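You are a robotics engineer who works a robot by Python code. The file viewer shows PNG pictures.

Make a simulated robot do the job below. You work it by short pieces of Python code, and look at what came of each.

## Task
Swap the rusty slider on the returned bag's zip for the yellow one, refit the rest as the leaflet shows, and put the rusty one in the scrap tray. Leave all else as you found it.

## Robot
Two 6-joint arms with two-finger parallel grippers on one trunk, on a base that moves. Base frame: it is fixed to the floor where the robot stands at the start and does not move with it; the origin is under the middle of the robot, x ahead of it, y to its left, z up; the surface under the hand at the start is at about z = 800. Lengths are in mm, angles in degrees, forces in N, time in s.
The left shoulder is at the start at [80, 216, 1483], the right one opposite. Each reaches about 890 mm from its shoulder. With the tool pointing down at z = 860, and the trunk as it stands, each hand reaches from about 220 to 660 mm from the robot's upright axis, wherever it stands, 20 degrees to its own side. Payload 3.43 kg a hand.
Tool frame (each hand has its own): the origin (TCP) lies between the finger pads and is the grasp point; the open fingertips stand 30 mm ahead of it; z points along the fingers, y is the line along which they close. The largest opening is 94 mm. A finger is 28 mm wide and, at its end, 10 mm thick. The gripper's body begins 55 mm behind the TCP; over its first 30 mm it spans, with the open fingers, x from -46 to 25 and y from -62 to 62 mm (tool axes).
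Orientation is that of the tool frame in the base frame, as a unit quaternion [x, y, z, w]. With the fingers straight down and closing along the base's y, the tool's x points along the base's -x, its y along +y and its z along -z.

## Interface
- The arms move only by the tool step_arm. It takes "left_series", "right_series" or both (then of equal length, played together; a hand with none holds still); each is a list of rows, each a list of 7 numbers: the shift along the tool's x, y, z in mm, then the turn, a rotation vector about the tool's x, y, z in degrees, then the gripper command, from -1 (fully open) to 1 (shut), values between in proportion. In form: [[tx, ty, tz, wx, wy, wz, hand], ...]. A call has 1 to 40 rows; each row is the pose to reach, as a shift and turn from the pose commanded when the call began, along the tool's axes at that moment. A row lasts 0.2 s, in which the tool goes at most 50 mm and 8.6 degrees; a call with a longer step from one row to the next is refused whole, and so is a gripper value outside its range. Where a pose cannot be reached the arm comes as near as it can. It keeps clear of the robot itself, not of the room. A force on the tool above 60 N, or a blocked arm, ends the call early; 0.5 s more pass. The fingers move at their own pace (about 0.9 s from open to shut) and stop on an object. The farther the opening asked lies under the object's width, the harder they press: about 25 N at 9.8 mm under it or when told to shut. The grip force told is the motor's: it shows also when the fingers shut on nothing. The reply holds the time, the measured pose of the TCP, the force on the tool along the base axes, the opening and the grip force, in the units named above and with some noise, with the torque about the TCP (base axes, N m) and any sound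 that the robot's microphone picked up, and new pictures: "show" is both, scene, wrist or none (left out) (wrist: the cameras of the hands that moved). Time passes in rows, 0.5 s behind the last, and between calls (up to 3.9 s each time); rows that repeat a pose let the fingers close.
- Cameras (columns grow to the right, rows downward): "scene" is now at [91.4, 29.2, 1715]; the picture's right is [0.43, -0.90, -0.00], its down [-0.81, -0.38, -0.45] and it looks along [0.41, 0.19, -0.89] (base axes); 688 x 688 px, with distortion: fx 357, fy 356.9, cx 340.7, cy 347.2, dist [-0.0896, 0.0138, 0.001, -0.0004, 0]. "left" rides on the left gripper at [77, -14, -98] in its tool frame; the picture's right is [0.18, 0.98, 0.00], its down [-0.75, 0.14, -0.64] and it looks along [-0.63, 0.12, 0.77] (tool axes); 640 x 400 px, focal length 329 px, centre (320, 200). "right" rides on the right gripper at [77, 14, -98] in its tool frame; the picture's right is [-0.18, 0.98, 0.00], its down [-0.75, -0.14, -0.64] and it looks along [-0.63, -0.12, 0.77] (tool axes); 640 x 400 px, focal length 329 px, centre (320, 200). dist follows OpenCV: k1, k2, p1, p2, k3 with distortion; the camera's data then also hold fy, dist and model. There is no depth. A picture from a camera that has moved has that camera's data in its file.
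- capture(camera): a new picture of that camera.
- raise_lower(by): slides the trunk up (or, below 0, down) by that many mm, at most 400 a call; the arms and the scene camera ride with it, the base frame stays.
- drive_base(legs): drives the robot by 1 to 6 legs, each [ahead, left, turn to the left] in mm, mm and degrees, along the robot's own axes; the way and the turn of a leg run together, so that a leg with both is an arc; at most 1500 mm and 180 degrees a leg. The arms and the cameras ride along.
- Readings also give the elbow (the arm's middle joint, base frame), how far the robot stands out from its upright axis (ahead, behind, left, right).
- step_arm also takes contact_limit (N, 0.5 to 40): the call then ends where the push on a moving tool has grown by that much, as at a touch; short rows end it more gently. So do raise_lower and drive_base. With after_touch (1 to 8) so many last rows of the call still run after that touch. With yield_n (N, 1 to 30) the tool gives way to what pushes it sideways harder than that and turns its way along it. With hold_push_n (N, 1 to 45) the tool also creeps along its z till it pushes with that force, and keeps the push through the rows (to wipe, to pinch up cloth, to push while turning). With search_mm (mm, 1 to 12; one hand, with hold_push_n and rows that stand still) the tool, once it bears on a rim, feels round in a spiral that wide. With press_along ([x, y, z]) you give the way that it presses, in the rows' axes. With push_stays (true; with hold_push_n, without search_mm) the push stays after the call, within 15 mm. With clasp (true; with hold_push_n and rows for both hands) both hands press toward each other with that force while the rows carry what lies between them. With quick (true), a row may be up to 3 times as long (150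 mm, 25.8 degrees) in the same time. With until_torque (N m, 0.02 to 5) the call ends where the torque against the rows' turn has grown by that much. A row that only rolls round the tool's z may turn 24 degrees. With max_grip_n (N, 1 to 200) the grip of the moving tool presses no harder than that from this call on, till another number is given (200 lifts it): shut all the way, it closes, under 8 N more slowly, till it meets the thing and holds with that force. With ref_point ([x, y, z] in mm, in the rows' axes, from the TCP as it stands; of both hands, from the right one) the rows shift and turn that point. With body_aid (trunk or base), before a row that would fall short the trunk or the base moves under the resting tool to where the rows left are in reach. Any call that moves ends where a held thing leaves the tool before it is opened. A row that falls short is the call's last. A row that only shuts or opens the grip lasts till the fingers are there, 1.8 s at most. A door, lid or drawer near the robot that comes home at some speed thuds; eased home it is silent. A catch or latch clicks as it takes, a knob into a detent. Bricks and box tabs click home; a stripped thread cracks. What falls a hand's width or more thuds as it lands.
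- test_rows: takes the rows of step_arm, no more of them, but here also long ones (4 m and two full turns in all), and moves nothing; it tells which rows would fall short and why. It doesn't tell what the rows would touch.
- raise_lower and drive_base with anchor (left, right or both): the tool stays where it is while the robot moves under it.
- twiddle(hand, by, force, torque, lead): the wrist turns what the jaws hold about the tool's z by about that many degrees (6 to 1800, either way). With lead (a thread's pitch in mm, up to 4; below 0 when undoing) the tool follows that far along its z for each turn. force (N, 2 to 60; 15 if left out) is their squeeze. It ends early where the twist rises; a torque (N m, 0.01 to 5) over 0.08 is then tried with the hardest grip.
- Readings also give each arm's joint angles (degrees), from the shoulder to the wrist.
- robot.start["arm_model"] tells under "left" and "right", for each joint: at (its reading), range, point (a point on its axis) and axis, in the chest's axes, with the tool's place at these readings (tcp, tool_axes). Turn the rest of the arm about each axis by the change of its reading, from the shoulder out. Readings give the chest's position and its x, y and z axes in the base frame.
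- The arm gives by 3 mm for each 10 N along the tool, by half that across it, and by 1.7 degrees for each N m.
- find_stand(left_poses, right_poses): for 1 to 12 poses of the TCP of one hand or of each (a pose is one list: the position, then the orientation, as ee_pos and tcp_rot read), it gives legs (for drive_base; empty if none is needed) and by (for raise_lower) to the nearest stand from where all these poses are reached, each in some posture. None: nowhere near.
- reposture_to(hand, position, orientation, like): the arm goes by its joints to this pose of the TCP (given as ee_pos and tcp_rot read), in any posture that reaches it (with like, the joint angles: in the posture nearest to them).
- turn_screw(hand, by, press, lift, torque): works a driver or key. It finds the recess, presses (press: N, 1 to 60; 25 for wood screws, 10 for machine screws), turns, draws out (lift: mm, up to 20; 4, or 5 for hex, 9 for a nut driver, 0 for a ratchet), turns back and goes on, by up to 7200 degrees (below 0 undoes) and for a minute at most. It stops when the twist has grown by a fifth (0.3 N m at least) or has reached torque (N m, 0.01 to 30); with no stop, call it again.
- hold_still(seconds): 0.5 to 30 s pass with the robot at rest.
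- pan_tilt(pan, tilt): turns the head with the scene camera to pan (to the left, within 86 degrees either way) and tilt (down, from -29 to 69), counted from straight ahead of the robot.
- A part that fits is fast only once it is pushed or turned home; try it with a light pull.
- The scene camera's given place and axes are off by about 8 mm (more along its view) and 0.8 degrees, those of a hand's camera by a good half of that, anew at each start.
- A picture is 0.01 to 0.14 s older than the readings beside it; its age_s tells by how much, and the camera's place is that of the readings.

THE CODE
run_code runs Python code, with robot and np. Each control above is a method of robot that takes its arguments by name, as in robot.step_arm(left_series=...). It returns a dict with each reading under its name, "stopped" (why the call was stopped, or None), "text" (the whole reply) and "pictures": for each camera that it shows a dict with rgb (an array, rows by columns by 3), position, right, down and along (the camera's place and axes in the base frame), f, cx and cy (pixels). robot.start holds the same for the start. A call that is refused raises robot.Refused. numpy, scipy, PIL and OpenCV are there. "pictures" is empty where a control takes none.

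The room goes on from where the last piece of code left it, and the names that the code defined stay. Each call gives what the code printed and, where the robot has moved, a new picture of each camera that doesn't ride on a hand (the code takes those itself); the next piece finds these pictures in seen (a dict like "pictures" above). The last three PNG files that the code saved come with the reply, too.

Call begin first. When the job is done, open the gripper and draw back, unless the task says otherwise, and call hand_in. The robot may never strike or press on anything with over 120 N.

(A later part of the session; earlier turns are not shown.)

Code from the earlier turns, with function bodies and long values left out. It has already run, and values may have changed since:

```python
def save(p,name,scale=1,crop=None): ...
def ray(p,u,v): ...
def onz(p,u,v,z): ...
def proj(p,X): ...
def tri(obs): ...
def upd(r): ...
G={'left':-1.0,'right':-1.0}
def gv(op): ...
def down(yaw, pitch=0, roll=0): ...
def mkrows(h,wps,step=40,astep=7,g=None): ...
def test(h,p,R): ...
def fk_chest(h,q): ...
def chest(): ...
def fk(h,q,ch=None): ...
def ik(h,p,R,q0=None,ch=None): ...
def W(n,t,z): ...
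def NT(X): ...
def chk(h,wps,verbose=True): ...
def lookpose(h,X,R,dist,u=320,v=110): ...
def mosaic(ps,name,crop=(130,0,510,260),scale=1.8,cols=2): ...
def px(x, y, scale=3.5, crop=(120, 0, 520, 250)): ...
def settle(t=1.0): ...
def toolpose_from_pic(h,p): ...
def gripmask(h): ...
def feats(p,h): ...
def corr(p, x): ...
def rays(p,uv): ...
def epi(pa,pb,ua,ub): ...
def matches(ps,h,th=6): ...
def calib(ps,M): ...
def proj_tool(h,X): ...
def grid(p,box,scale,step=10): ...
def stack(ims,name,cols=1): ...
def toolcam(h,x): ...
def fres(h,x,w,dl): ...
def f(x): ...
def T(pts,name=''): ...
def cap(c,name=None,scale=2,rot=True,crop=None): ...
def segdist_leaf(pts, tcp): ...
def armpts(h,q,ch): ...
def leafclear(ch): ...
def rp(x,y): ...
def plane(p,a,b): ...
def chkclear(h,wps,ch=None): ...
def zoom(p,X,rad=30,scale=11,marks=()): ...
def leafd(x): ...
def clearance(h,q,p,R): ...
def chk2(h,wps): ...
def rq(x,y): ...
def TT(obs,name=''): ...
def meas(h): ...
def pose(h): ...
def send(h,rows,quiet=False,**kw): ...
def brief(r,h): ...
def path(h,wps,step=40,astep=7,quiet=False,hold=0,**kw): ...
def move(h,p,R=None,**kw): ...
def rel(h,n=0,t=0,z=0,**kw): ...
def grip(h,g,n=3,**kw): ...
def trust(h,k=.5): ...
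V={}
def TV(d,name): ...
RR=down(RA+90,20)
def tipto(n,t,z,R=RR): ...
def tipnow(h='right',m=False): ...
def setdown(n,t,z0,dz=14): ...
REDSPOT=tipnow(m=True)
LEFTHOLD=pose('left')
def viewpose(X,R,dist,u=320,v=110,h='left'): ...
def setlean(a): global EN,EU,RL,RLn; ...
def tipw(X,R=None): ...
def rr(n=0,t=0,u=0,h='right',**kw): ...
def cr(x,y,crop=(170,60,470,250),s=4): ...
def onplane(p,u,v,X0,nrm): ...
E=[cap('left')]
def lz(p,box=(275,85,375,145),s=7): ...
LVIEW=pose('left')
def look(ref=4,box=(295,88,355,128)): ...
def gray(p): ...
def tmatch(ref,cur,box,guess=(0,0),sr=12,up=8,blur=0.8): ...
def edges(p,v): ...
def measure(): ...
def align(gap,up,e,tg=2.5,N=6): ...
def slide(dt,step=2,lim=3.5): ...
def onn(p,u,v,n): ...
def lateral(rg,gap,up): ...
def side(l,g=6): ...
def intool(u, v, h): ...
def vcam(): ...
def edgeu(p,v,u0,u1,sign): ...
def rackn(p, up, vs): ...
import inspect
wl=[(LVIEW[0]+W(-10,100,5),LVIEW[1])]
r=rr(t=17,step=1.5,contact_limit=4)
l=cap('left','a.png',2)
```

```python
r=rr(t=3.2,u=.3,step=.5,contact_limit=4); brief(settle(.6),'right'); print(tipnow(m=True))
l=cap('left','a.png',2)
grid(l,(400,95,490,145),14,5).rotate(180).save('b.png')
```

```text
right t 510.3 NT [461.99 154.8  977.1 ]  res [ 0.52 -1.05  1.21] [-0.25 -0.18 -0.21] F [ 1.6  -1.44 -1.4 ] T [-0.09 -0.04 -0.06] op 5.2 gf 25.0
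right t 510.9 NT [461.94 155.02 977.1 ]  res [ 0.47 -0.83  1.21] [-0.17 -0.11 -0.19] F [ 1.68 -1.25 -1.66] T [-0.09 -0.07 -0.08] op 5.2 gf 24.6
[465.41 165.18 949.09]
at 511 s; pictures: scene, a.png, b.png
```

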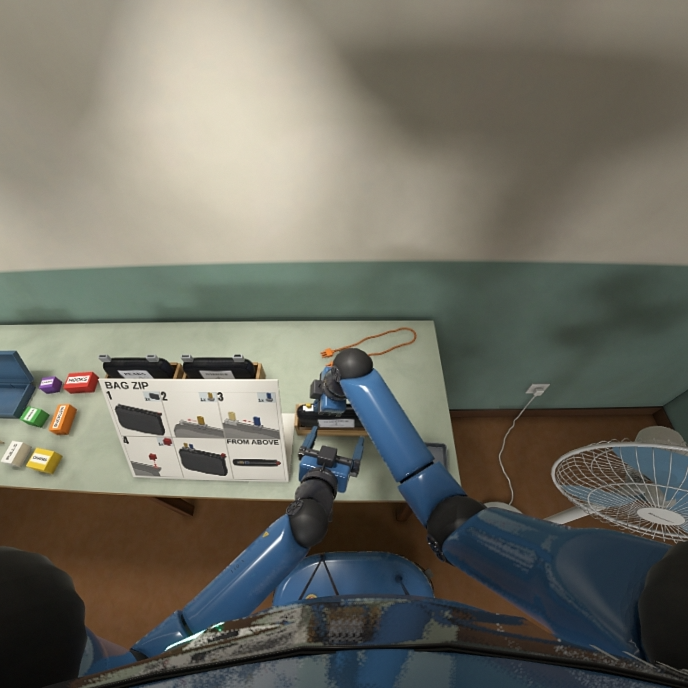

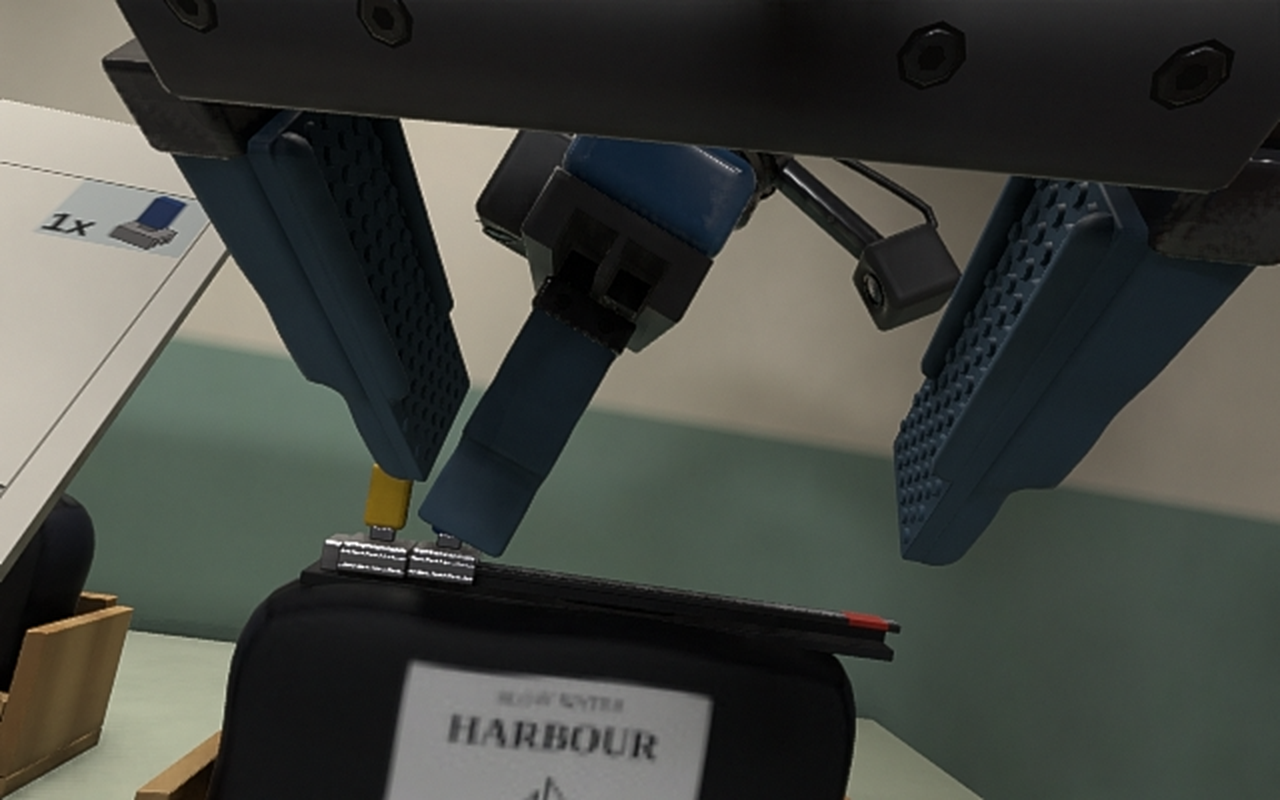

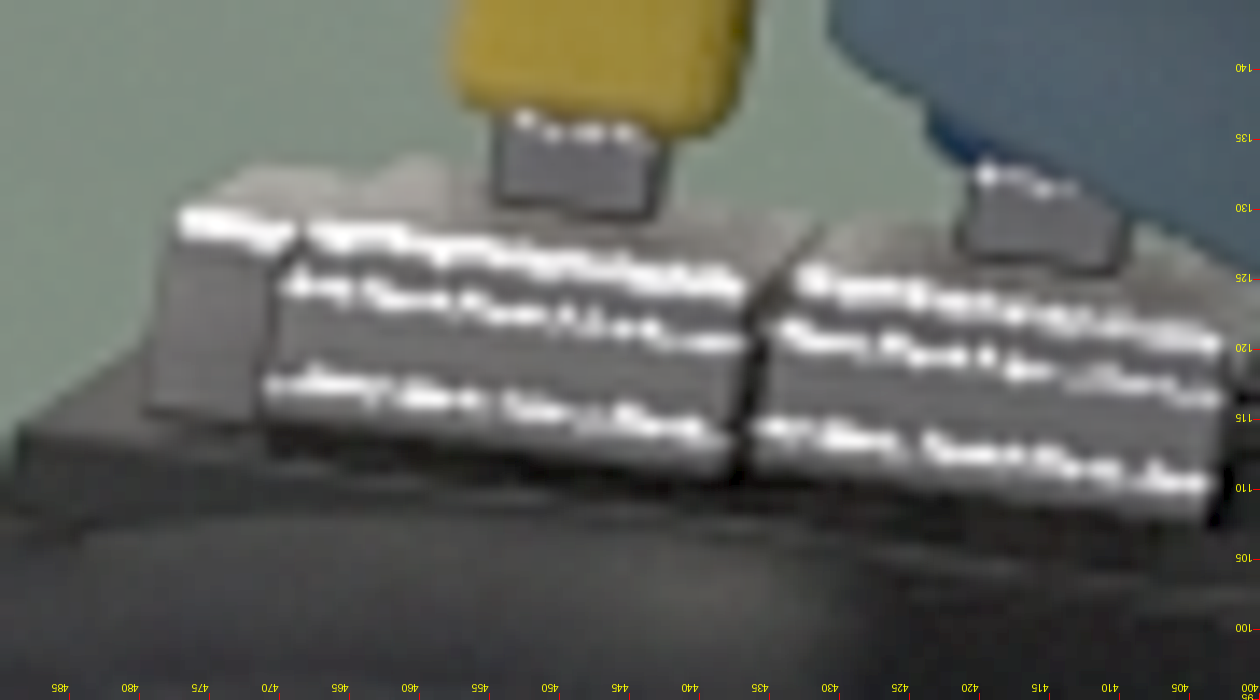

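```python
r=rr(t=.8,n=.5,u=-.3,step=.4,contact_limit=4); brief(settle(.6),'right'); print(tipnow(m=True))
l0=cap('left')
grip('right',gv(11),4); grip('right',gv(26),4)
r=rr(u=38,t=-6,step=6,contact_limit=4); settle(.6)
l=cap('left','a.png',2)
stack([grid(l0,(400,95,490,145),10,5).rotate(180),grid(l,(400,95,490,145),10,5).rotate(180)],'b.png',2)
V['blue_done']=cap('right','c.png',2)
```

```text
right t 511.9 NT [461.65 156.33 976.1 ]  res [-0.37 -0.3   0.45] [-0.32 -0.09 -0.2 ] F [ 0.55 -1.89 -1.8 ] T [-0.11 -0.03 -0.04] op 5.2 gf 24.6
right t 512.5 NT [461.68 156.43 976.1 ]  res [-0.34 -0.21  0.45] [-0.32 -0.09 -0.2 ] F [ 0.59 -1.49 -1.59] T [-0.09  0.02  0.01] op 5.2 gf 24.7
[465.14 166.51 948.06]
right t 513.8 NT [459.49 155.54 975.6 ]  res [-2.53 -1.1  -0.05] [-0.23 -0.02 -0.18] F [ 0.26 -0.44 -0.13] T [-0.01  0.   -0.01] op 11.1 gf 0.0
right t 515.2 NT [459.71 155.58 976.  ]  res [-2.31 -1.05  0.35] [-0.23 -0.02 -0.18] F [ 0.29 -0.34  0.2 ] T [ 0.03 -0.02 -0.01] op 26.2 gf 0.1
right t 517.3 NT [ 455.84  150.48 1012.6 ]  res [-1.55 -0.26 -0.78] [-0.23 -0.02 -0.18] F [-0.05 -0.19  0.  ] T [-0.04 -0.02 -0.02] op 26.2 gf 0.1
at 518 s; pictures: scene, a.png, b.png, c.png
```

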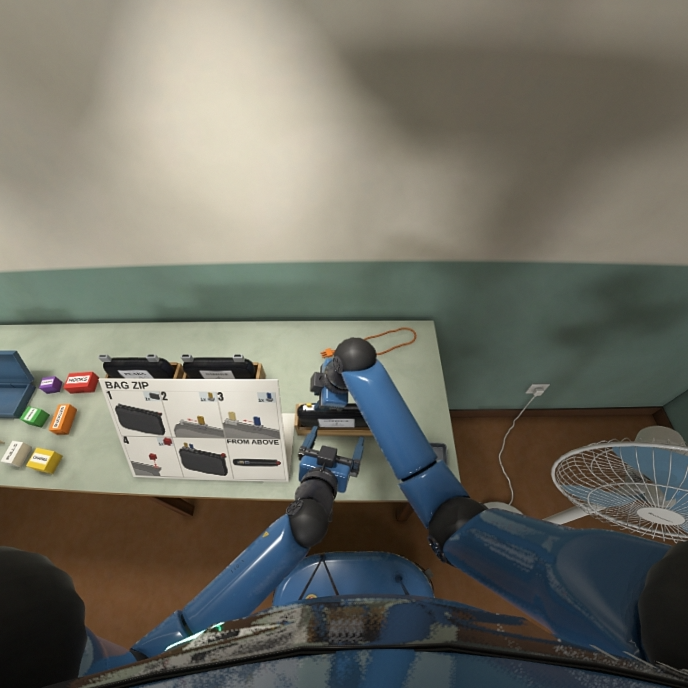

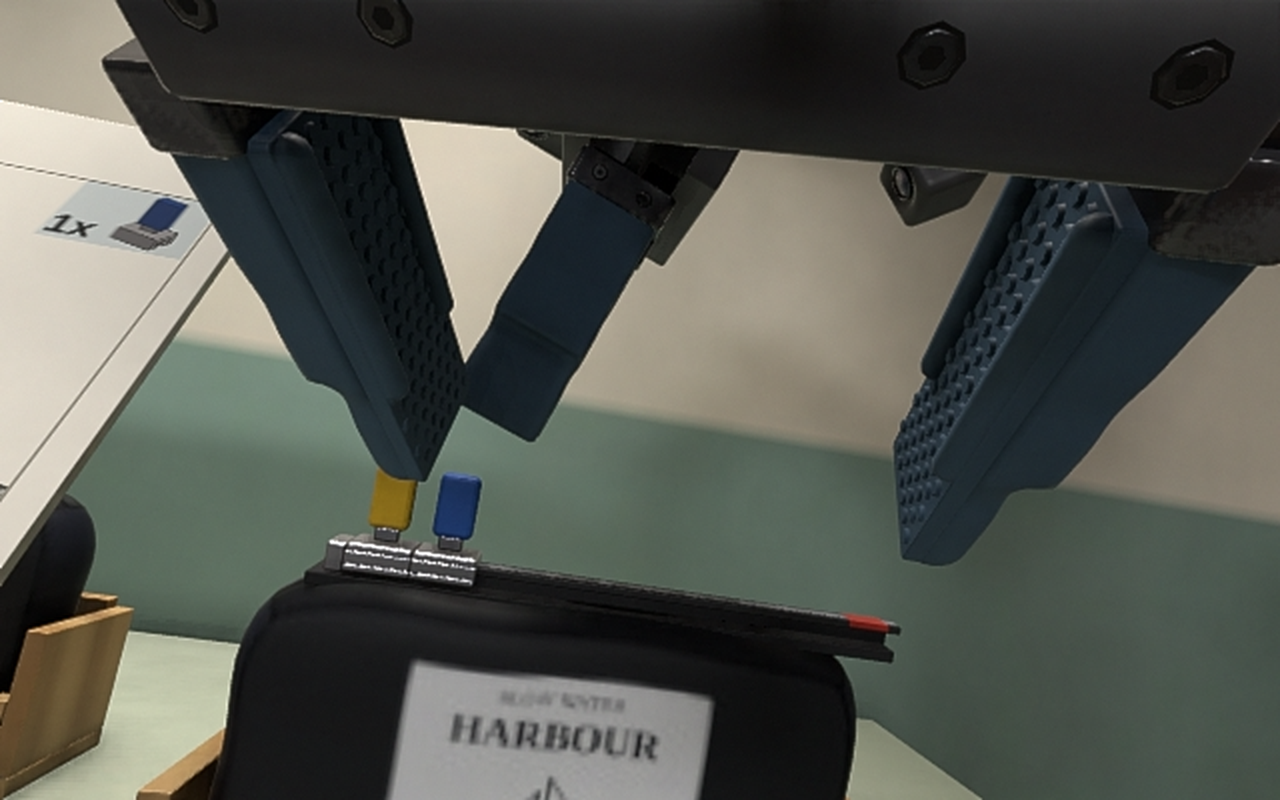

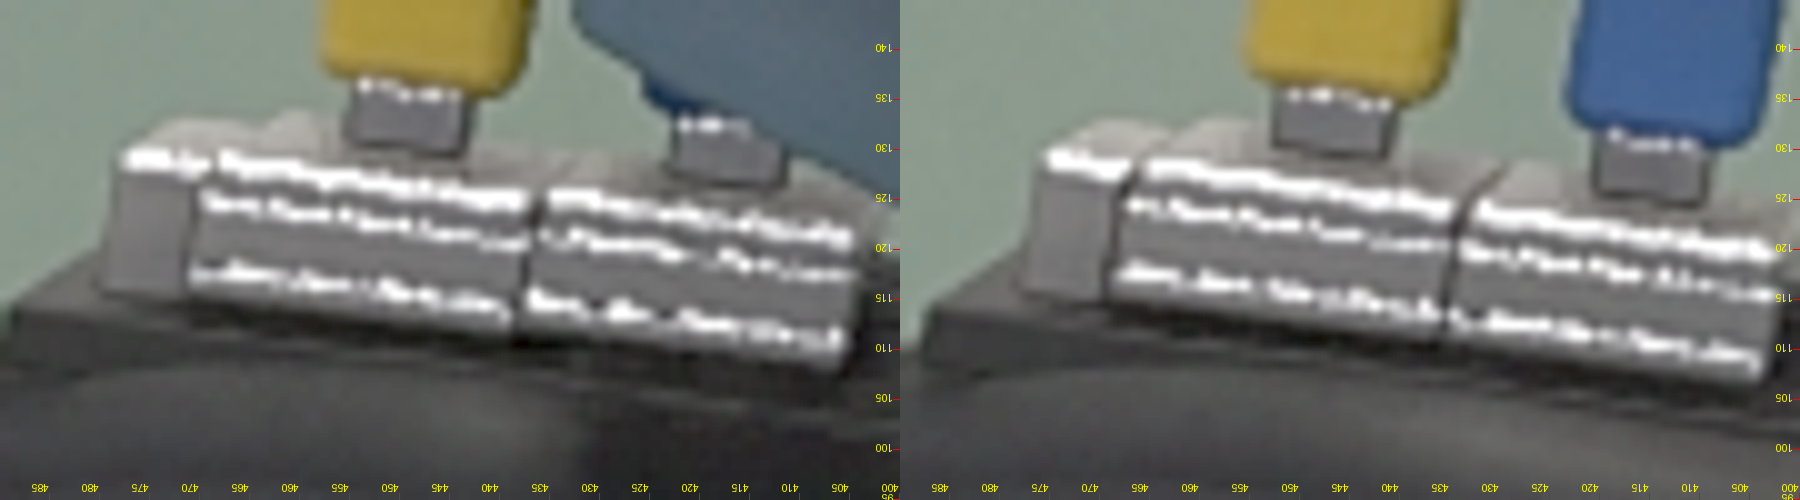

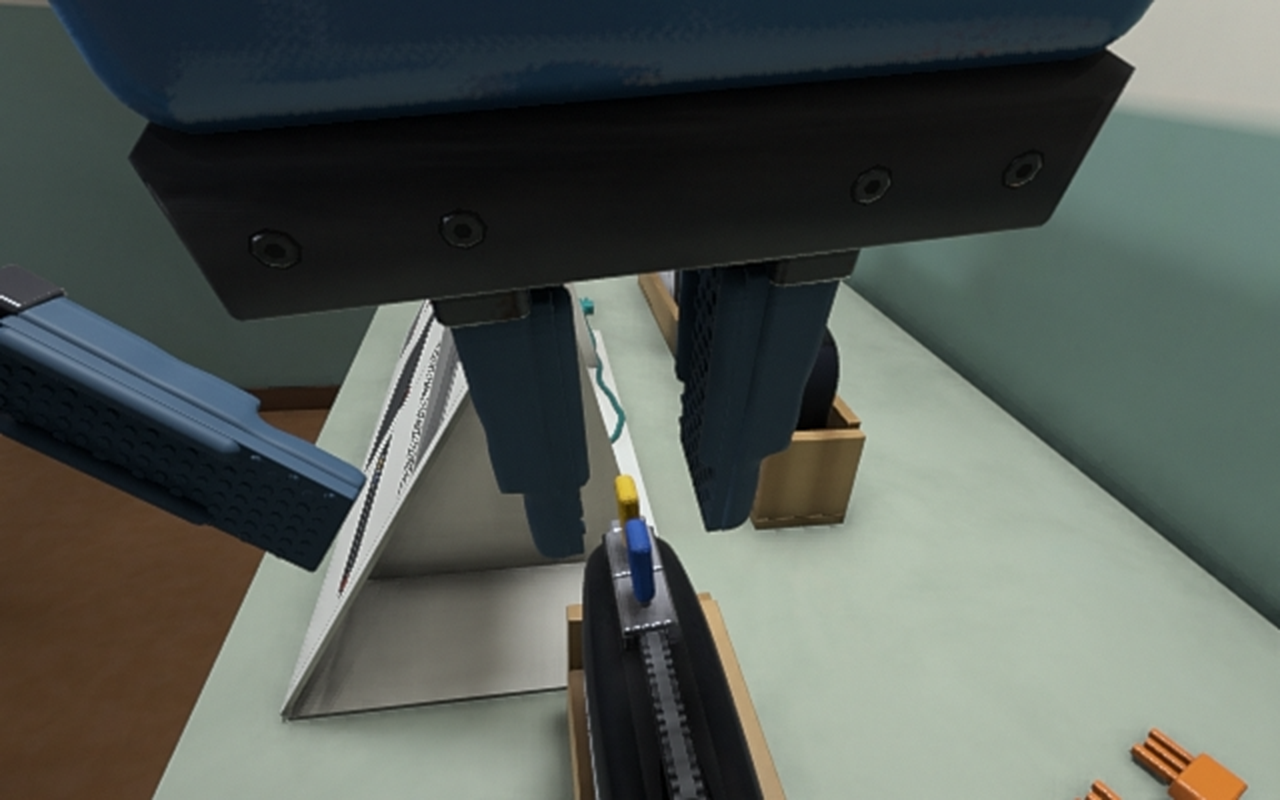

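```python
print([k for k in V.keys()]); print(type(E), list(E.keys()) if isinstance(E,dict) else len(E))
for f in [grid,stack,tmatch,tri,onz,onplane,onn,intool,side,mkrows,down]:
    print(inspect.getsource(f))
box=(270,80,370,160)
stack([grid(V[k],box,7,10) for k in (6,7,12,10)],'a.png',2)
stack([grid(V[k],(220,20,420,180),4,20) for k in (6,7,12,11)],'b.png',2)
for k in (6,7,12,10,11): print(k,NT(V[k]['position']))
print(REDSPOT, LEFTHOLD)
```

```text
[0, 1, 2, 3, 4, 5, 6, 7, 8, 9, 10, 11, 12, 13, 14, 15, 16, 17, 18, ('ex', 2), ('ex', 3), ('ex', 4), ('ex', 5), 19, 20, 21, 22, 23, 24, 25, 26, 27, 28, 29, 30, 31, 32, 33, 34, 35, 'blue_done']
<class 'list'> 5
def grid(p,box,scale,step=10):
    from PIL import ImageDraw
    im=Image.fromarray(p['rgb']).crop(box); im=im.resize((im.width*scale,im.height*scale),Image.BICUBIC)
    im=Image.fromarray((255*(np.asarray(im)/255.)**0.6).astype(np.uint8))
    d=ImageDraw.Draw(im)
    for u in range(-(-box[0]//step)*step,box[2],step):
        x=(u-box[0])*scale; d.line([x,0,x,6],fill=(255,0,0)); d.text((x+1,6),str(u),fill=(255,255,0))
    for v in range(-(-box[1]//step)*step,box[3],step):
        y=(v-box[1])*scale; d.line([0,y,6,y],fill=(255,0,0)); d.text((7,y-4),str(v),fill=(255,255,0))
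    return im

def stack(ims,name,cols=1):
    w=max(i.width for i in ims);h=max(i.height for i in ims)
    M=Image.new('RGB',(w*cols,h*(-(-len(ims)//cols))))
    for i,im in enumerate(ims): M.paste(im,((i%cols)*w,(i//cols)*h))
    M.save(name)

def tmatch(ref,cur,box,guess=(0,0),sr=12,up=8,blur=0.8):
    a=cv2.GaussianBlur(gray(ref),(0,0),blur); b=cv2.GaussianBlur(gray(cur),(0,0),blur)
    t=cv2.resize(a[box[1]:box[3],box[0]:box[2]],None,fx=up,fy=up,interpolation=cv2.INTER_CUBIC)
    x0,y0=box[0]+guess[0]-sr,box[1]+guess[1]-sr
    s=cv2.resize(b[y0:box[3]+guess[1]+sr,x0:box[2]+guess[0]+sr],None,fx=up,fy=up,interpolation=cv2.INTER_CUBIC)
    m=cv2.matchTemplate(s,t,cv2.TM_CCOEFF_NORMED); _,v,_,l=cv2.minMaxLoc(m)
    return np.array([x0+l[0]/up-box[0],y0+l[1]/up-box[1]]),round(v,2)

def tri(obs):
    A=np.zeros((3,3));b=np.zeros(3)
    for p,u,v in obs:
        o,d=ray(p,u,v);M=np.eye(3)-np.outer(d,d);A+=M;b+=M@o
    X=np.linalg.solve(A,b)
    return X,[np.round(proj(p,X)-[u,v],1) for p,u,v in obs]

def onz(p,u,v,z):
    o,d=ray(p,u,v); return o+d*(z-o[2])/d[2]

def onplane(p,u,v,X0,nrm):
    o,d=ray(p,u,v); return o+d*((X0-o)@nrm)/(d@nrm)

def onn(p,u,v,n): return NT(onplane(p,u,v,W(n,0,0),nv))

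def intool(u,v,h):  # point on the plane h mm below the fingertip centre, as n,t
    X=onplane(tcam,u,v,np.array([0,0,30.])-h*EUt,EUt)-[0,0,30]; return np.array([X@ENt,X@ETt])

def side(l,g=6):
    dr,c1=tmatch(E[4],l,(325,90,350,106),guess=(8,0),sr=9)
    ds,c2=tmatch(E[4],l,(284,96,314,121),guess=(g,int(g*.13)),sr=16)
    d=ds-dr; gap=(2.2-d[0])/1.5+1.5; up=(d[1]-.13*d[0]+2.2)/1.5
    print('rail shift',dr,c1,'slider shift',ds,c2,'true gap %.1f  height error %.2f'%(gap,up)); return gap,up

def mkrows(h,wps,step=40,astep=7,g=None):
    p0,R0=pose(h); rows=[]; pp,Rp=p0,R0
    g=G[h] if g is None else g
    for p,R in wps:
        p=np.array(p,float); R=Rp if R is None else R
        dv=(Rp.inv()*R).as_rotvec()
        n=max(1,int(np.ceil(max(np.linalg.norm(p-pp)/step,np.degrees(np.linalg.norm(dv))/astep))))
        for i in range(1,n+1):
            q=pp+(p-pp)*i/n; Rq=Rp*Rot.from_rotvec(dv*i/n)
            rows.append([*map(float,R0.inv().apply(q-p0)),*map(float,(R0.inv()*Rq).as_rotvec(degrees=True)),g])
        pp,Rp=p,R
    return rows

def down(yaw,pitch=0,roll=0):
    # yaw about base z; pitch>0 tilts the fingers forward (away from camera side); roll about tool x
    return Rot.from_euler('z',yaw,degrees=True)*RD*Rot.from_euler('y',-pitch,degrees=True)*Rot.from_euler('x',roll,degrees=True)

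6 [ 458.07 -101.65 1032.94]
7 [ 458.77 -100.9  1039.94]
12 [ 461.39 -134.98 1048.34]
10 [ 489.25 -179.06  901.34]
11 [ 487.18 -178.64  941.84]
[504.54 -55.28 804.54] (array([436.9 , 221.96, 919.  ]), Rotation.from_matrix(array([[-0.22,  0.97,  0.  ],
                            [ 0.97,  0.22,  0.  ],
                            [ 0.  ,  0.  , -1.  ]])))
at 518 s; pictures: a.png, b.png
```

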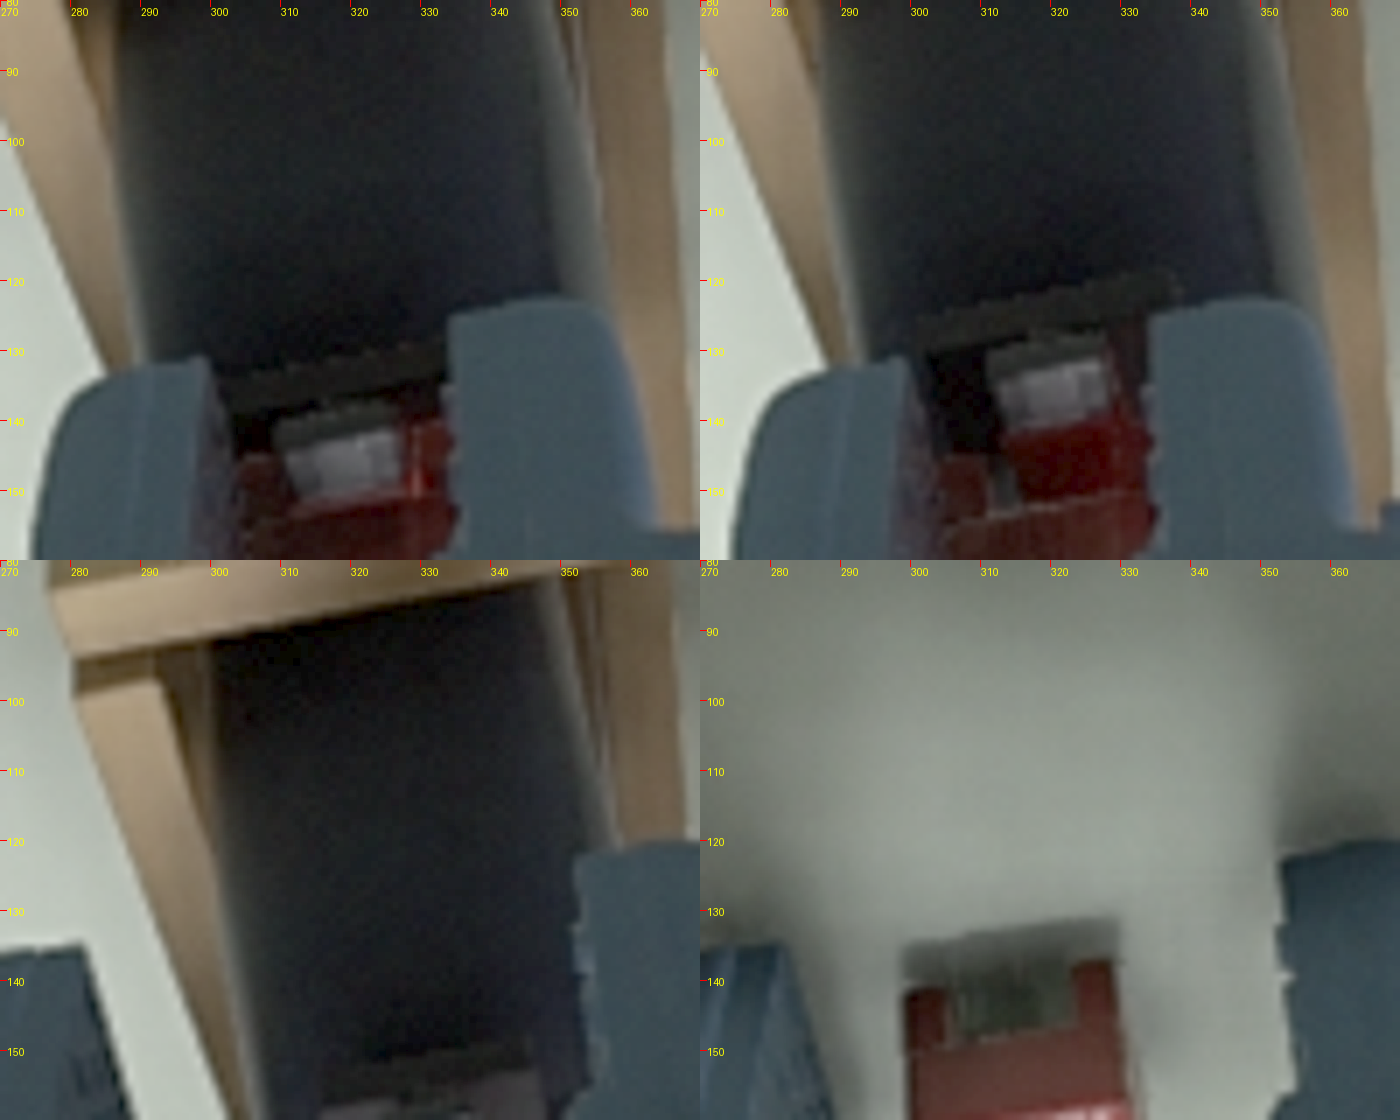

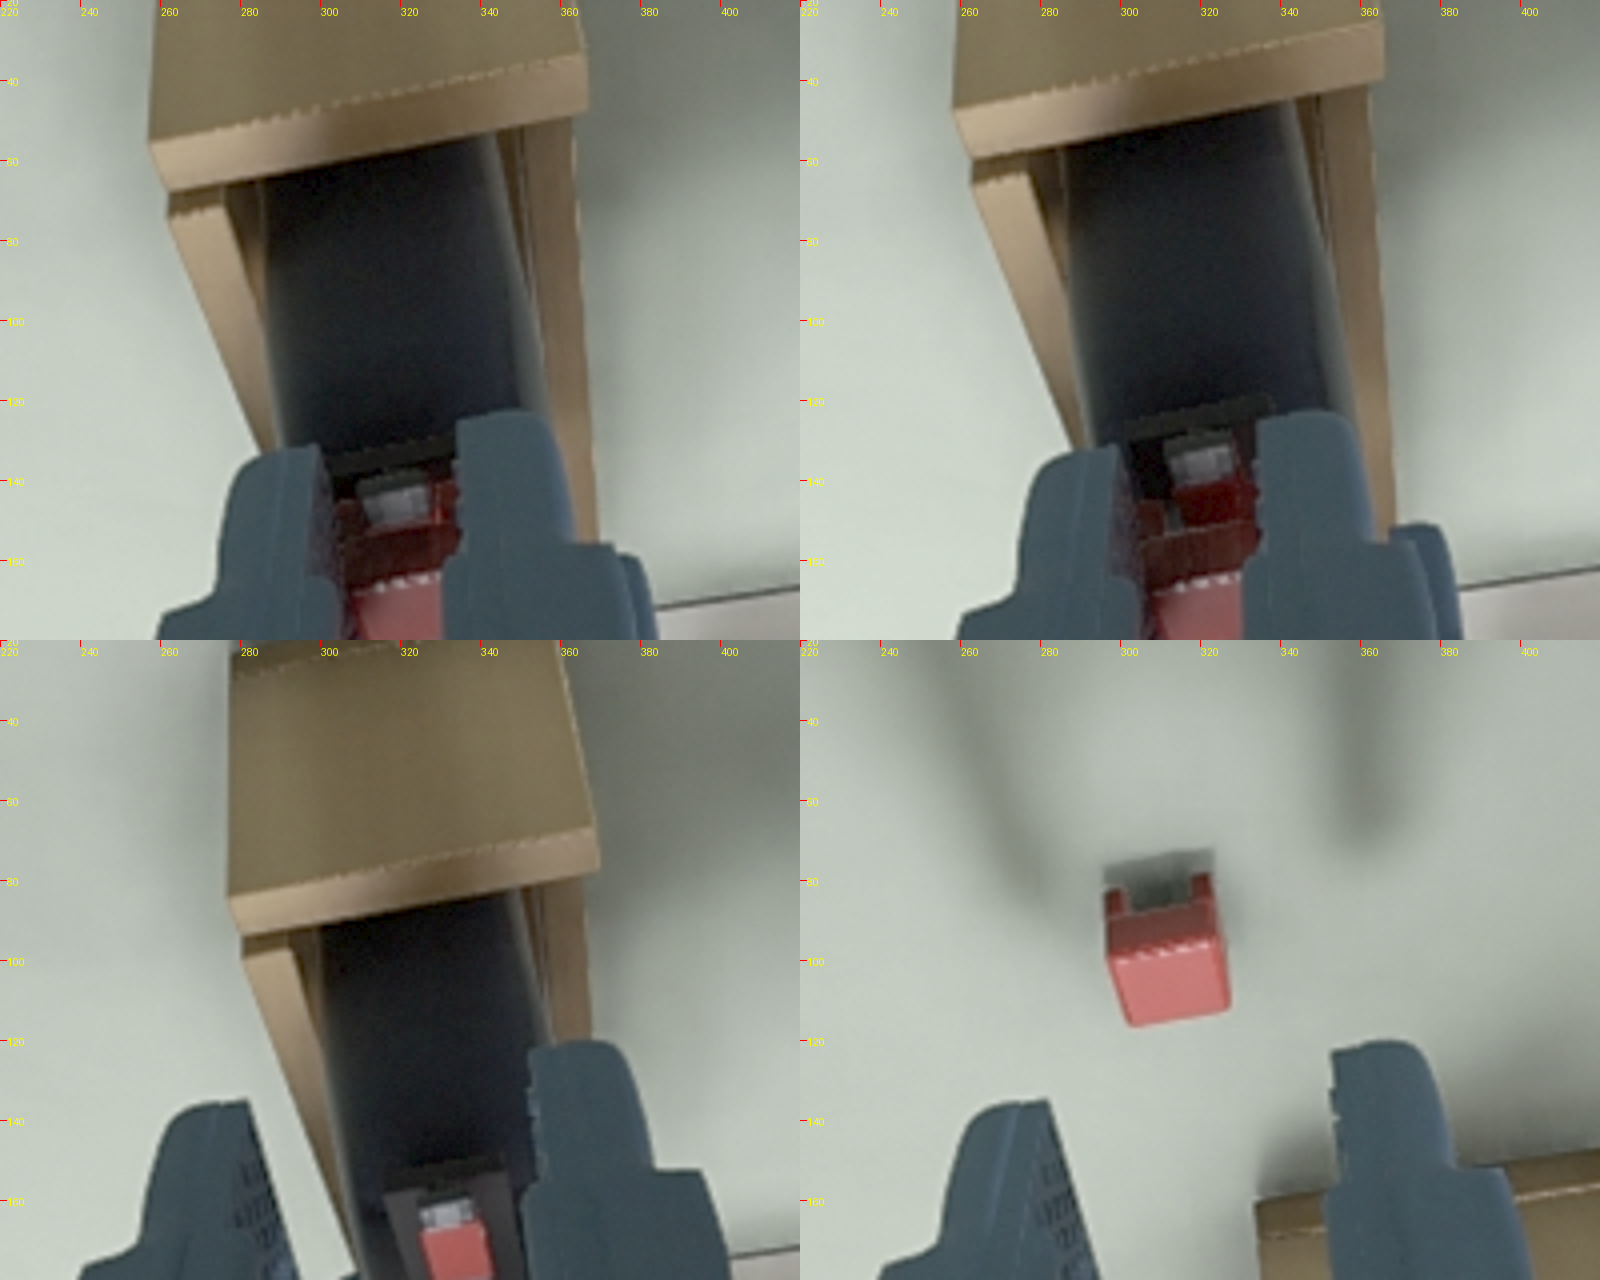

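```python
G['right']=gv(30)
wr=[(tipto(465,100,1000),RR),(tipto(495,-55,990),RR),(tipto(REDSPOT[0],REDSPOT[1],900),RR),(tipto(REDSPOT[0],REDSPOT[1],REDSPOT[2]+40),RR)]
if chk2('right',wr):
    r=path('right',wr,step=20,hold=2)
settle(.6)
rg=cap('right','a.png',2); V[36]=rg
print(NT(rg['position']),NT(V[11]['position']), tmatch(V[11],rg,(290,70,335,120),sr=14))
stack([grid(V[11],(270,60,370,140),7,10),grid(rg,(270,60,370,140),7,10)],'b.png',2)
```

```text
right ik 0 qend [  1.39  20.47   0.    55.6   20.56 -76.98 -94.98] leaf clearance arm/hand [169  79] at [0 0] of 17
right t 522.4 NT [503.44 -67.05 873.1 ]  res [-0.88 -1.51  0.37] [-0.    0.01  0.08] F [ 0.23  0.37 -0.46] T [-0.01 -0.03  0.01] op 30.2 gf 0.1
[ 487.64 -179.36  941.06] [ 487.18 -178.64  941.84] (array([0. , 3.5]), 1.0)
at 523 s; pictures: scene, a.png, b.png
```

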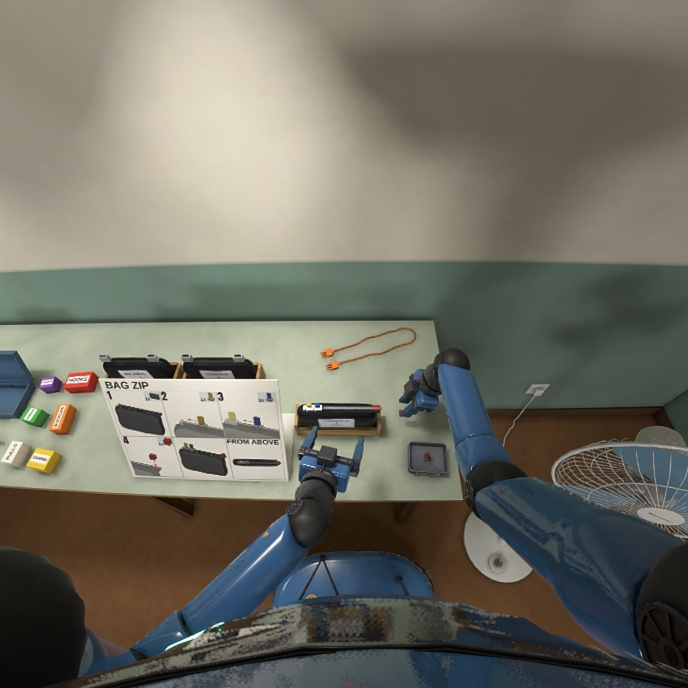

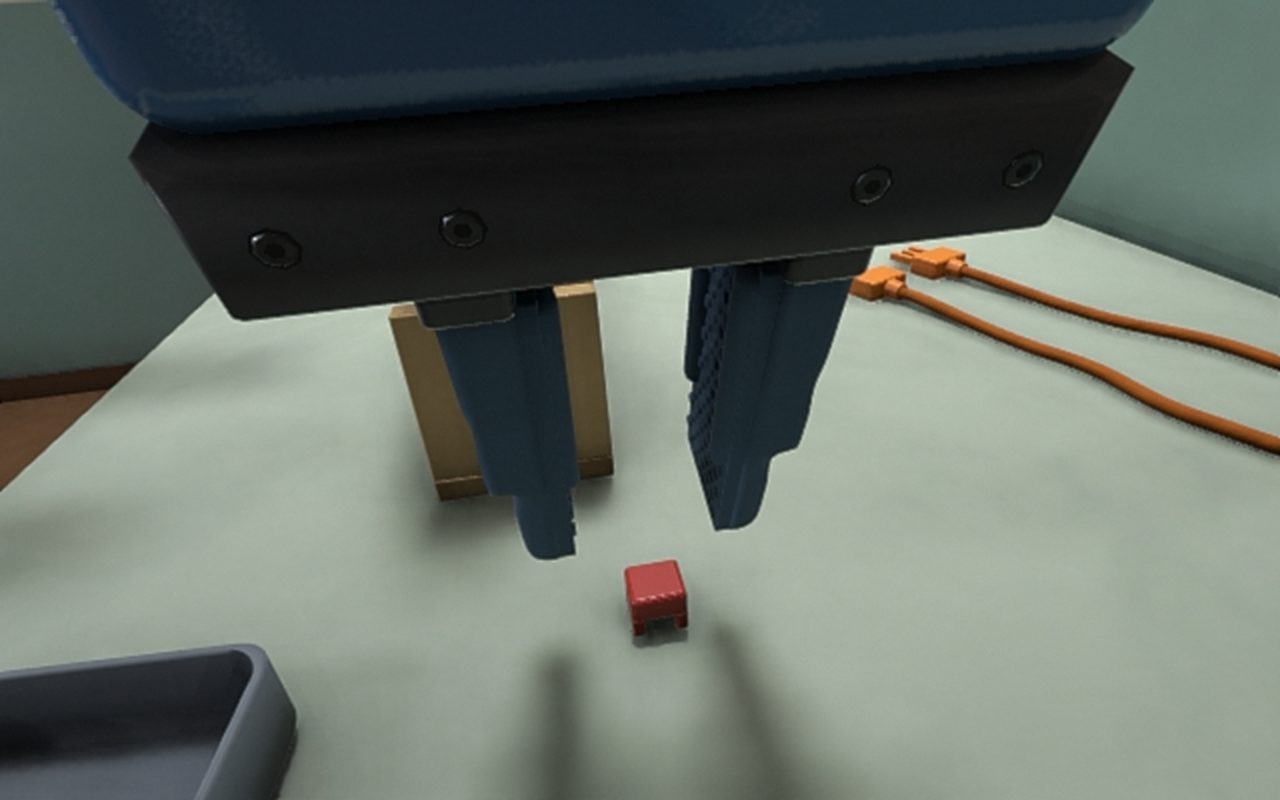

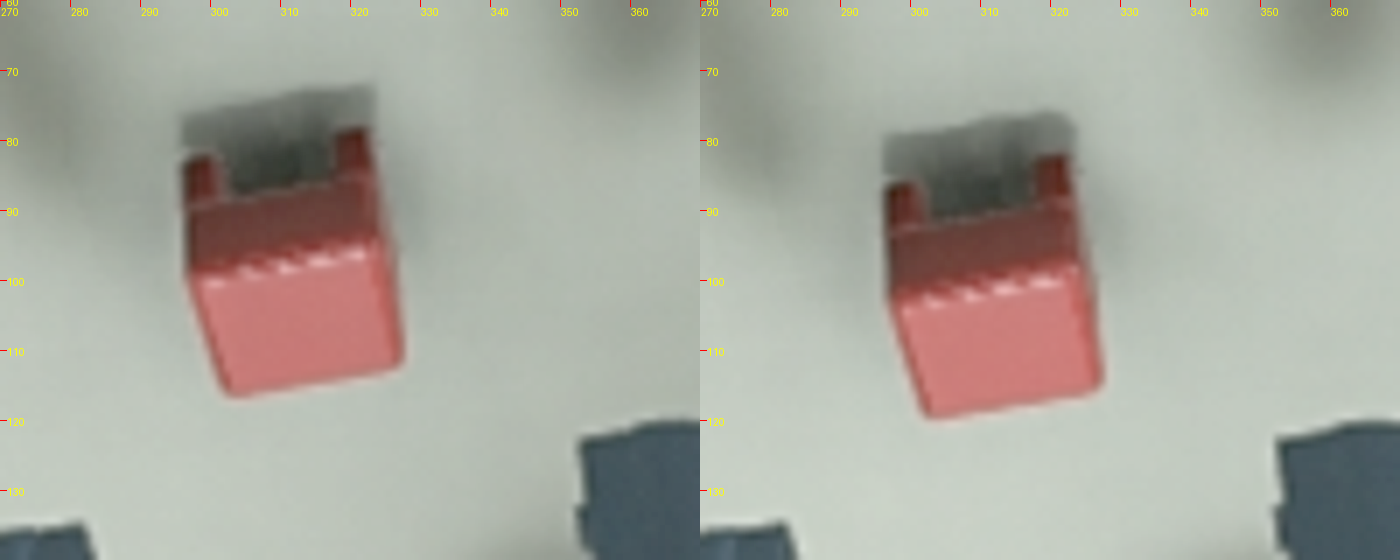

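```python
r=rel('right',n=.5,t=1,z=-30,step=6,contact_limit=4)
r=rel('right',z=-9,step=1.5,contact_limit=2.5)
brief(settle(.6),'right'); print(tipnow(m=True))
rg=cap('right'); V[37]=rg
print(NT(rg['position']),NT(V[10]['position']), tmatch(V[10],rg,(293,128,335,175),sr=14))
stack([grid(V[10],(270,110,370,190),7,10),grid(rg,(270,110,370,190),7,10),grid(V[6],(270,110,370,190),7,10),grid(V[8],(270,110,370,190),7,10)],'b.png',2)
```

```text
right t 524.6 NT [503.59 -65.23 843.5 ]  res [-1.23 -0.69  0.77] [-0.    0.01  0.08] F [-1.19  0.2   0.8 ] T [0.01 0.04 0.01] op 30.2 gf 0.0
right t 526.2 NT [503.95 -65.83 834.3 ]  res [-0.87 -1.3   0.57] [-0.    0.01  0.08] F [0.  0.  0.3] T [-0.01  0.01  0.01] op 30.2 gf 0.0
right t 526.8 NT [504.17 -65.79 834.5 ]  res [-0.65 -1.25  0.77] [-0.    0.01  0.08] F [-0.3   0.11  0.2 ] T [ 0.01 -0.   -0.01] op 30.2 gf 0.1
[504.37 -55.53 806.31]
[ 488.06 -176.07  904.75] [ 489.25 -179.06  901.34] (array([-2.  , -4.62]), 0.98)
at 527 s; pictures: scene, b.png
```

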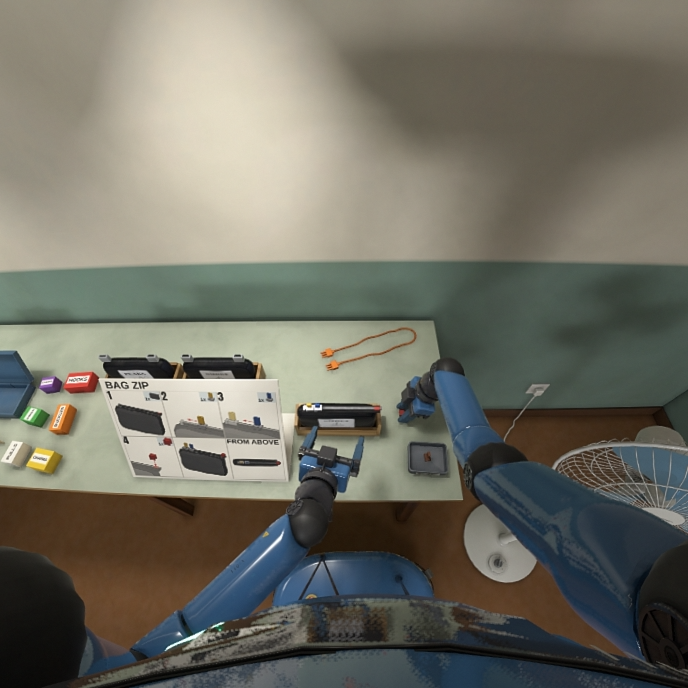

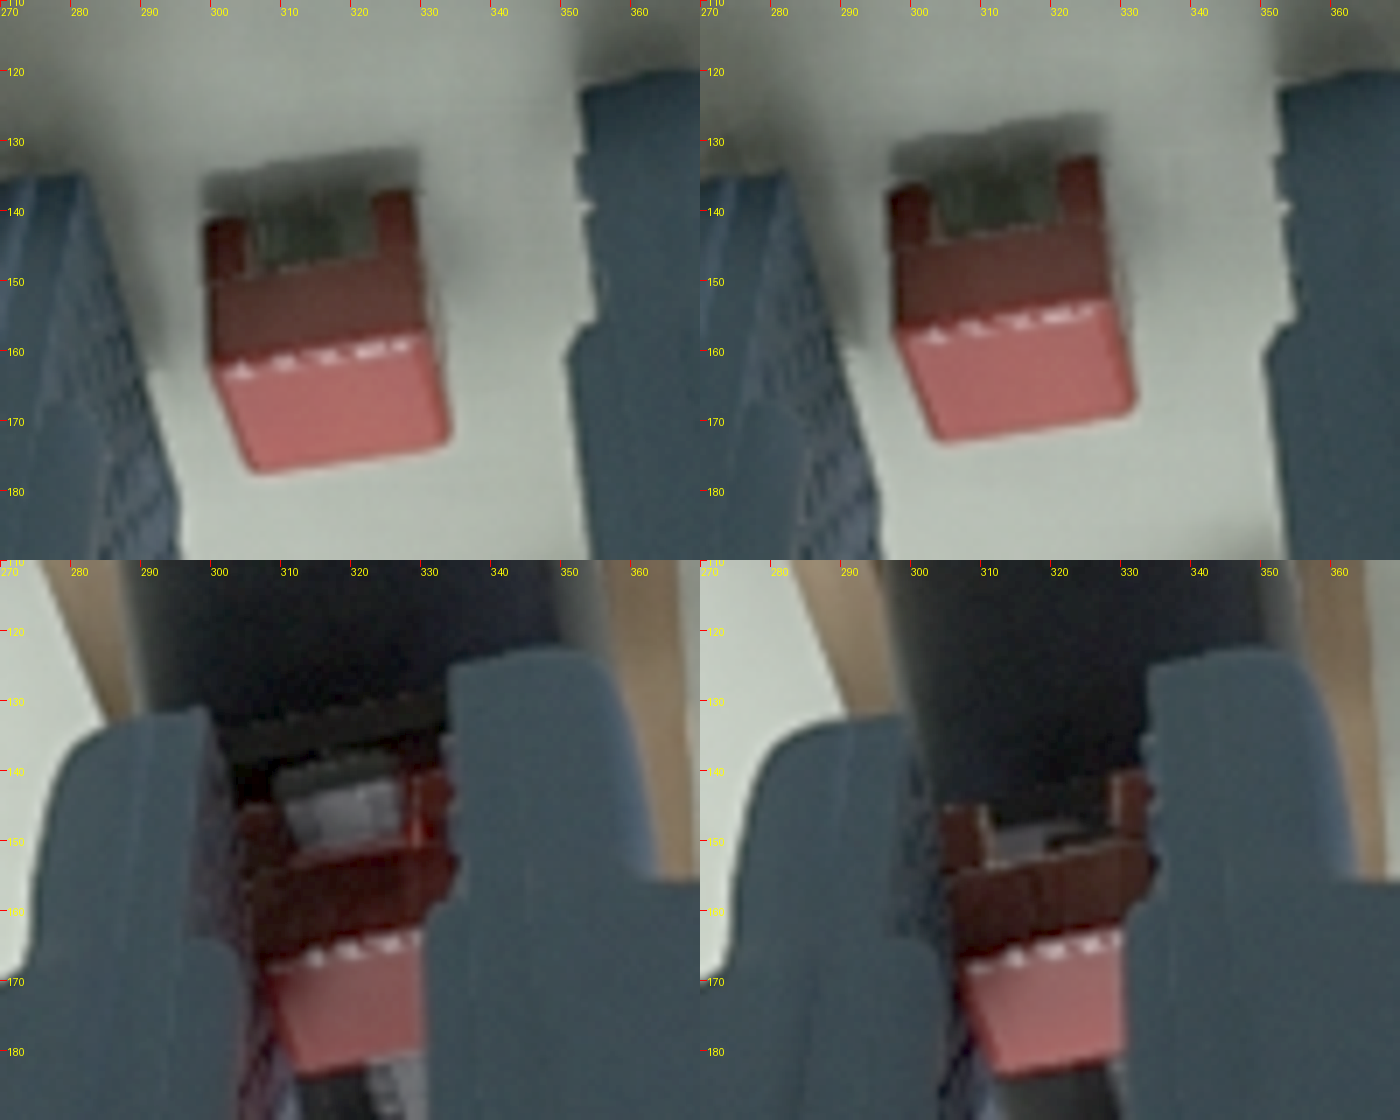

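```python
r=rel('right',n=2.4,t=-2.5,z=-.3,step=1,contact_limit=2.5); settle(.5)
grip('right',gv(20),4)
rg0=cap('right')
grip('right',1,5); brief(settle(.6),'right'); print(tipnow(m=True))
rg=cap('right'); V[38]=rg
stack([grid(rg0,(270,110,370,190),7,10),grid(rg,(270,110,370,190),7,10),grid(V[6],(270,110,370,190),7,10),grid(V[8],(270,110,370,190),7,10)],'b.png',2)
```

```text
right t 528.0 NT [505.57 -66.76 835.  ]  res [-1.65  0.28  1.57] [-0.    0.01  0.08] F [ 0.85  0.51 -0.7 ] T [-0.   -0.01  0.  ] op 30.2 gf 0.0
right t 529.9 NT [506.44 -66.57 835.1 ]  res [-0.77  0.47  1.67] [-0.    0.01  0.08] F [0.07 0.07 0.13] T [-0.01  0.03  0.  ] op 19.9 gf 0.1
right t 531.5 NT [506.01 -66.66 834.9 ]  res [-1.21  0.37  1.47] [-0.    0.01  0.08] F [-0.21  0.    0.42] T [-0.    0.02 -0.01] op 14.1 gf 18.4
right t 532.1 NT [506.1  -66.69 834.9 ]  res [-1.11  0.35  1.47] [-0.    0.01  0.08] F [0.15 0.39 0.9 ] T [-0.03 -0.    0.01] op 14.1 gf 18.2
[506.31 -56.43 806.71]
at 532 s; pictures: scene, b.png
```

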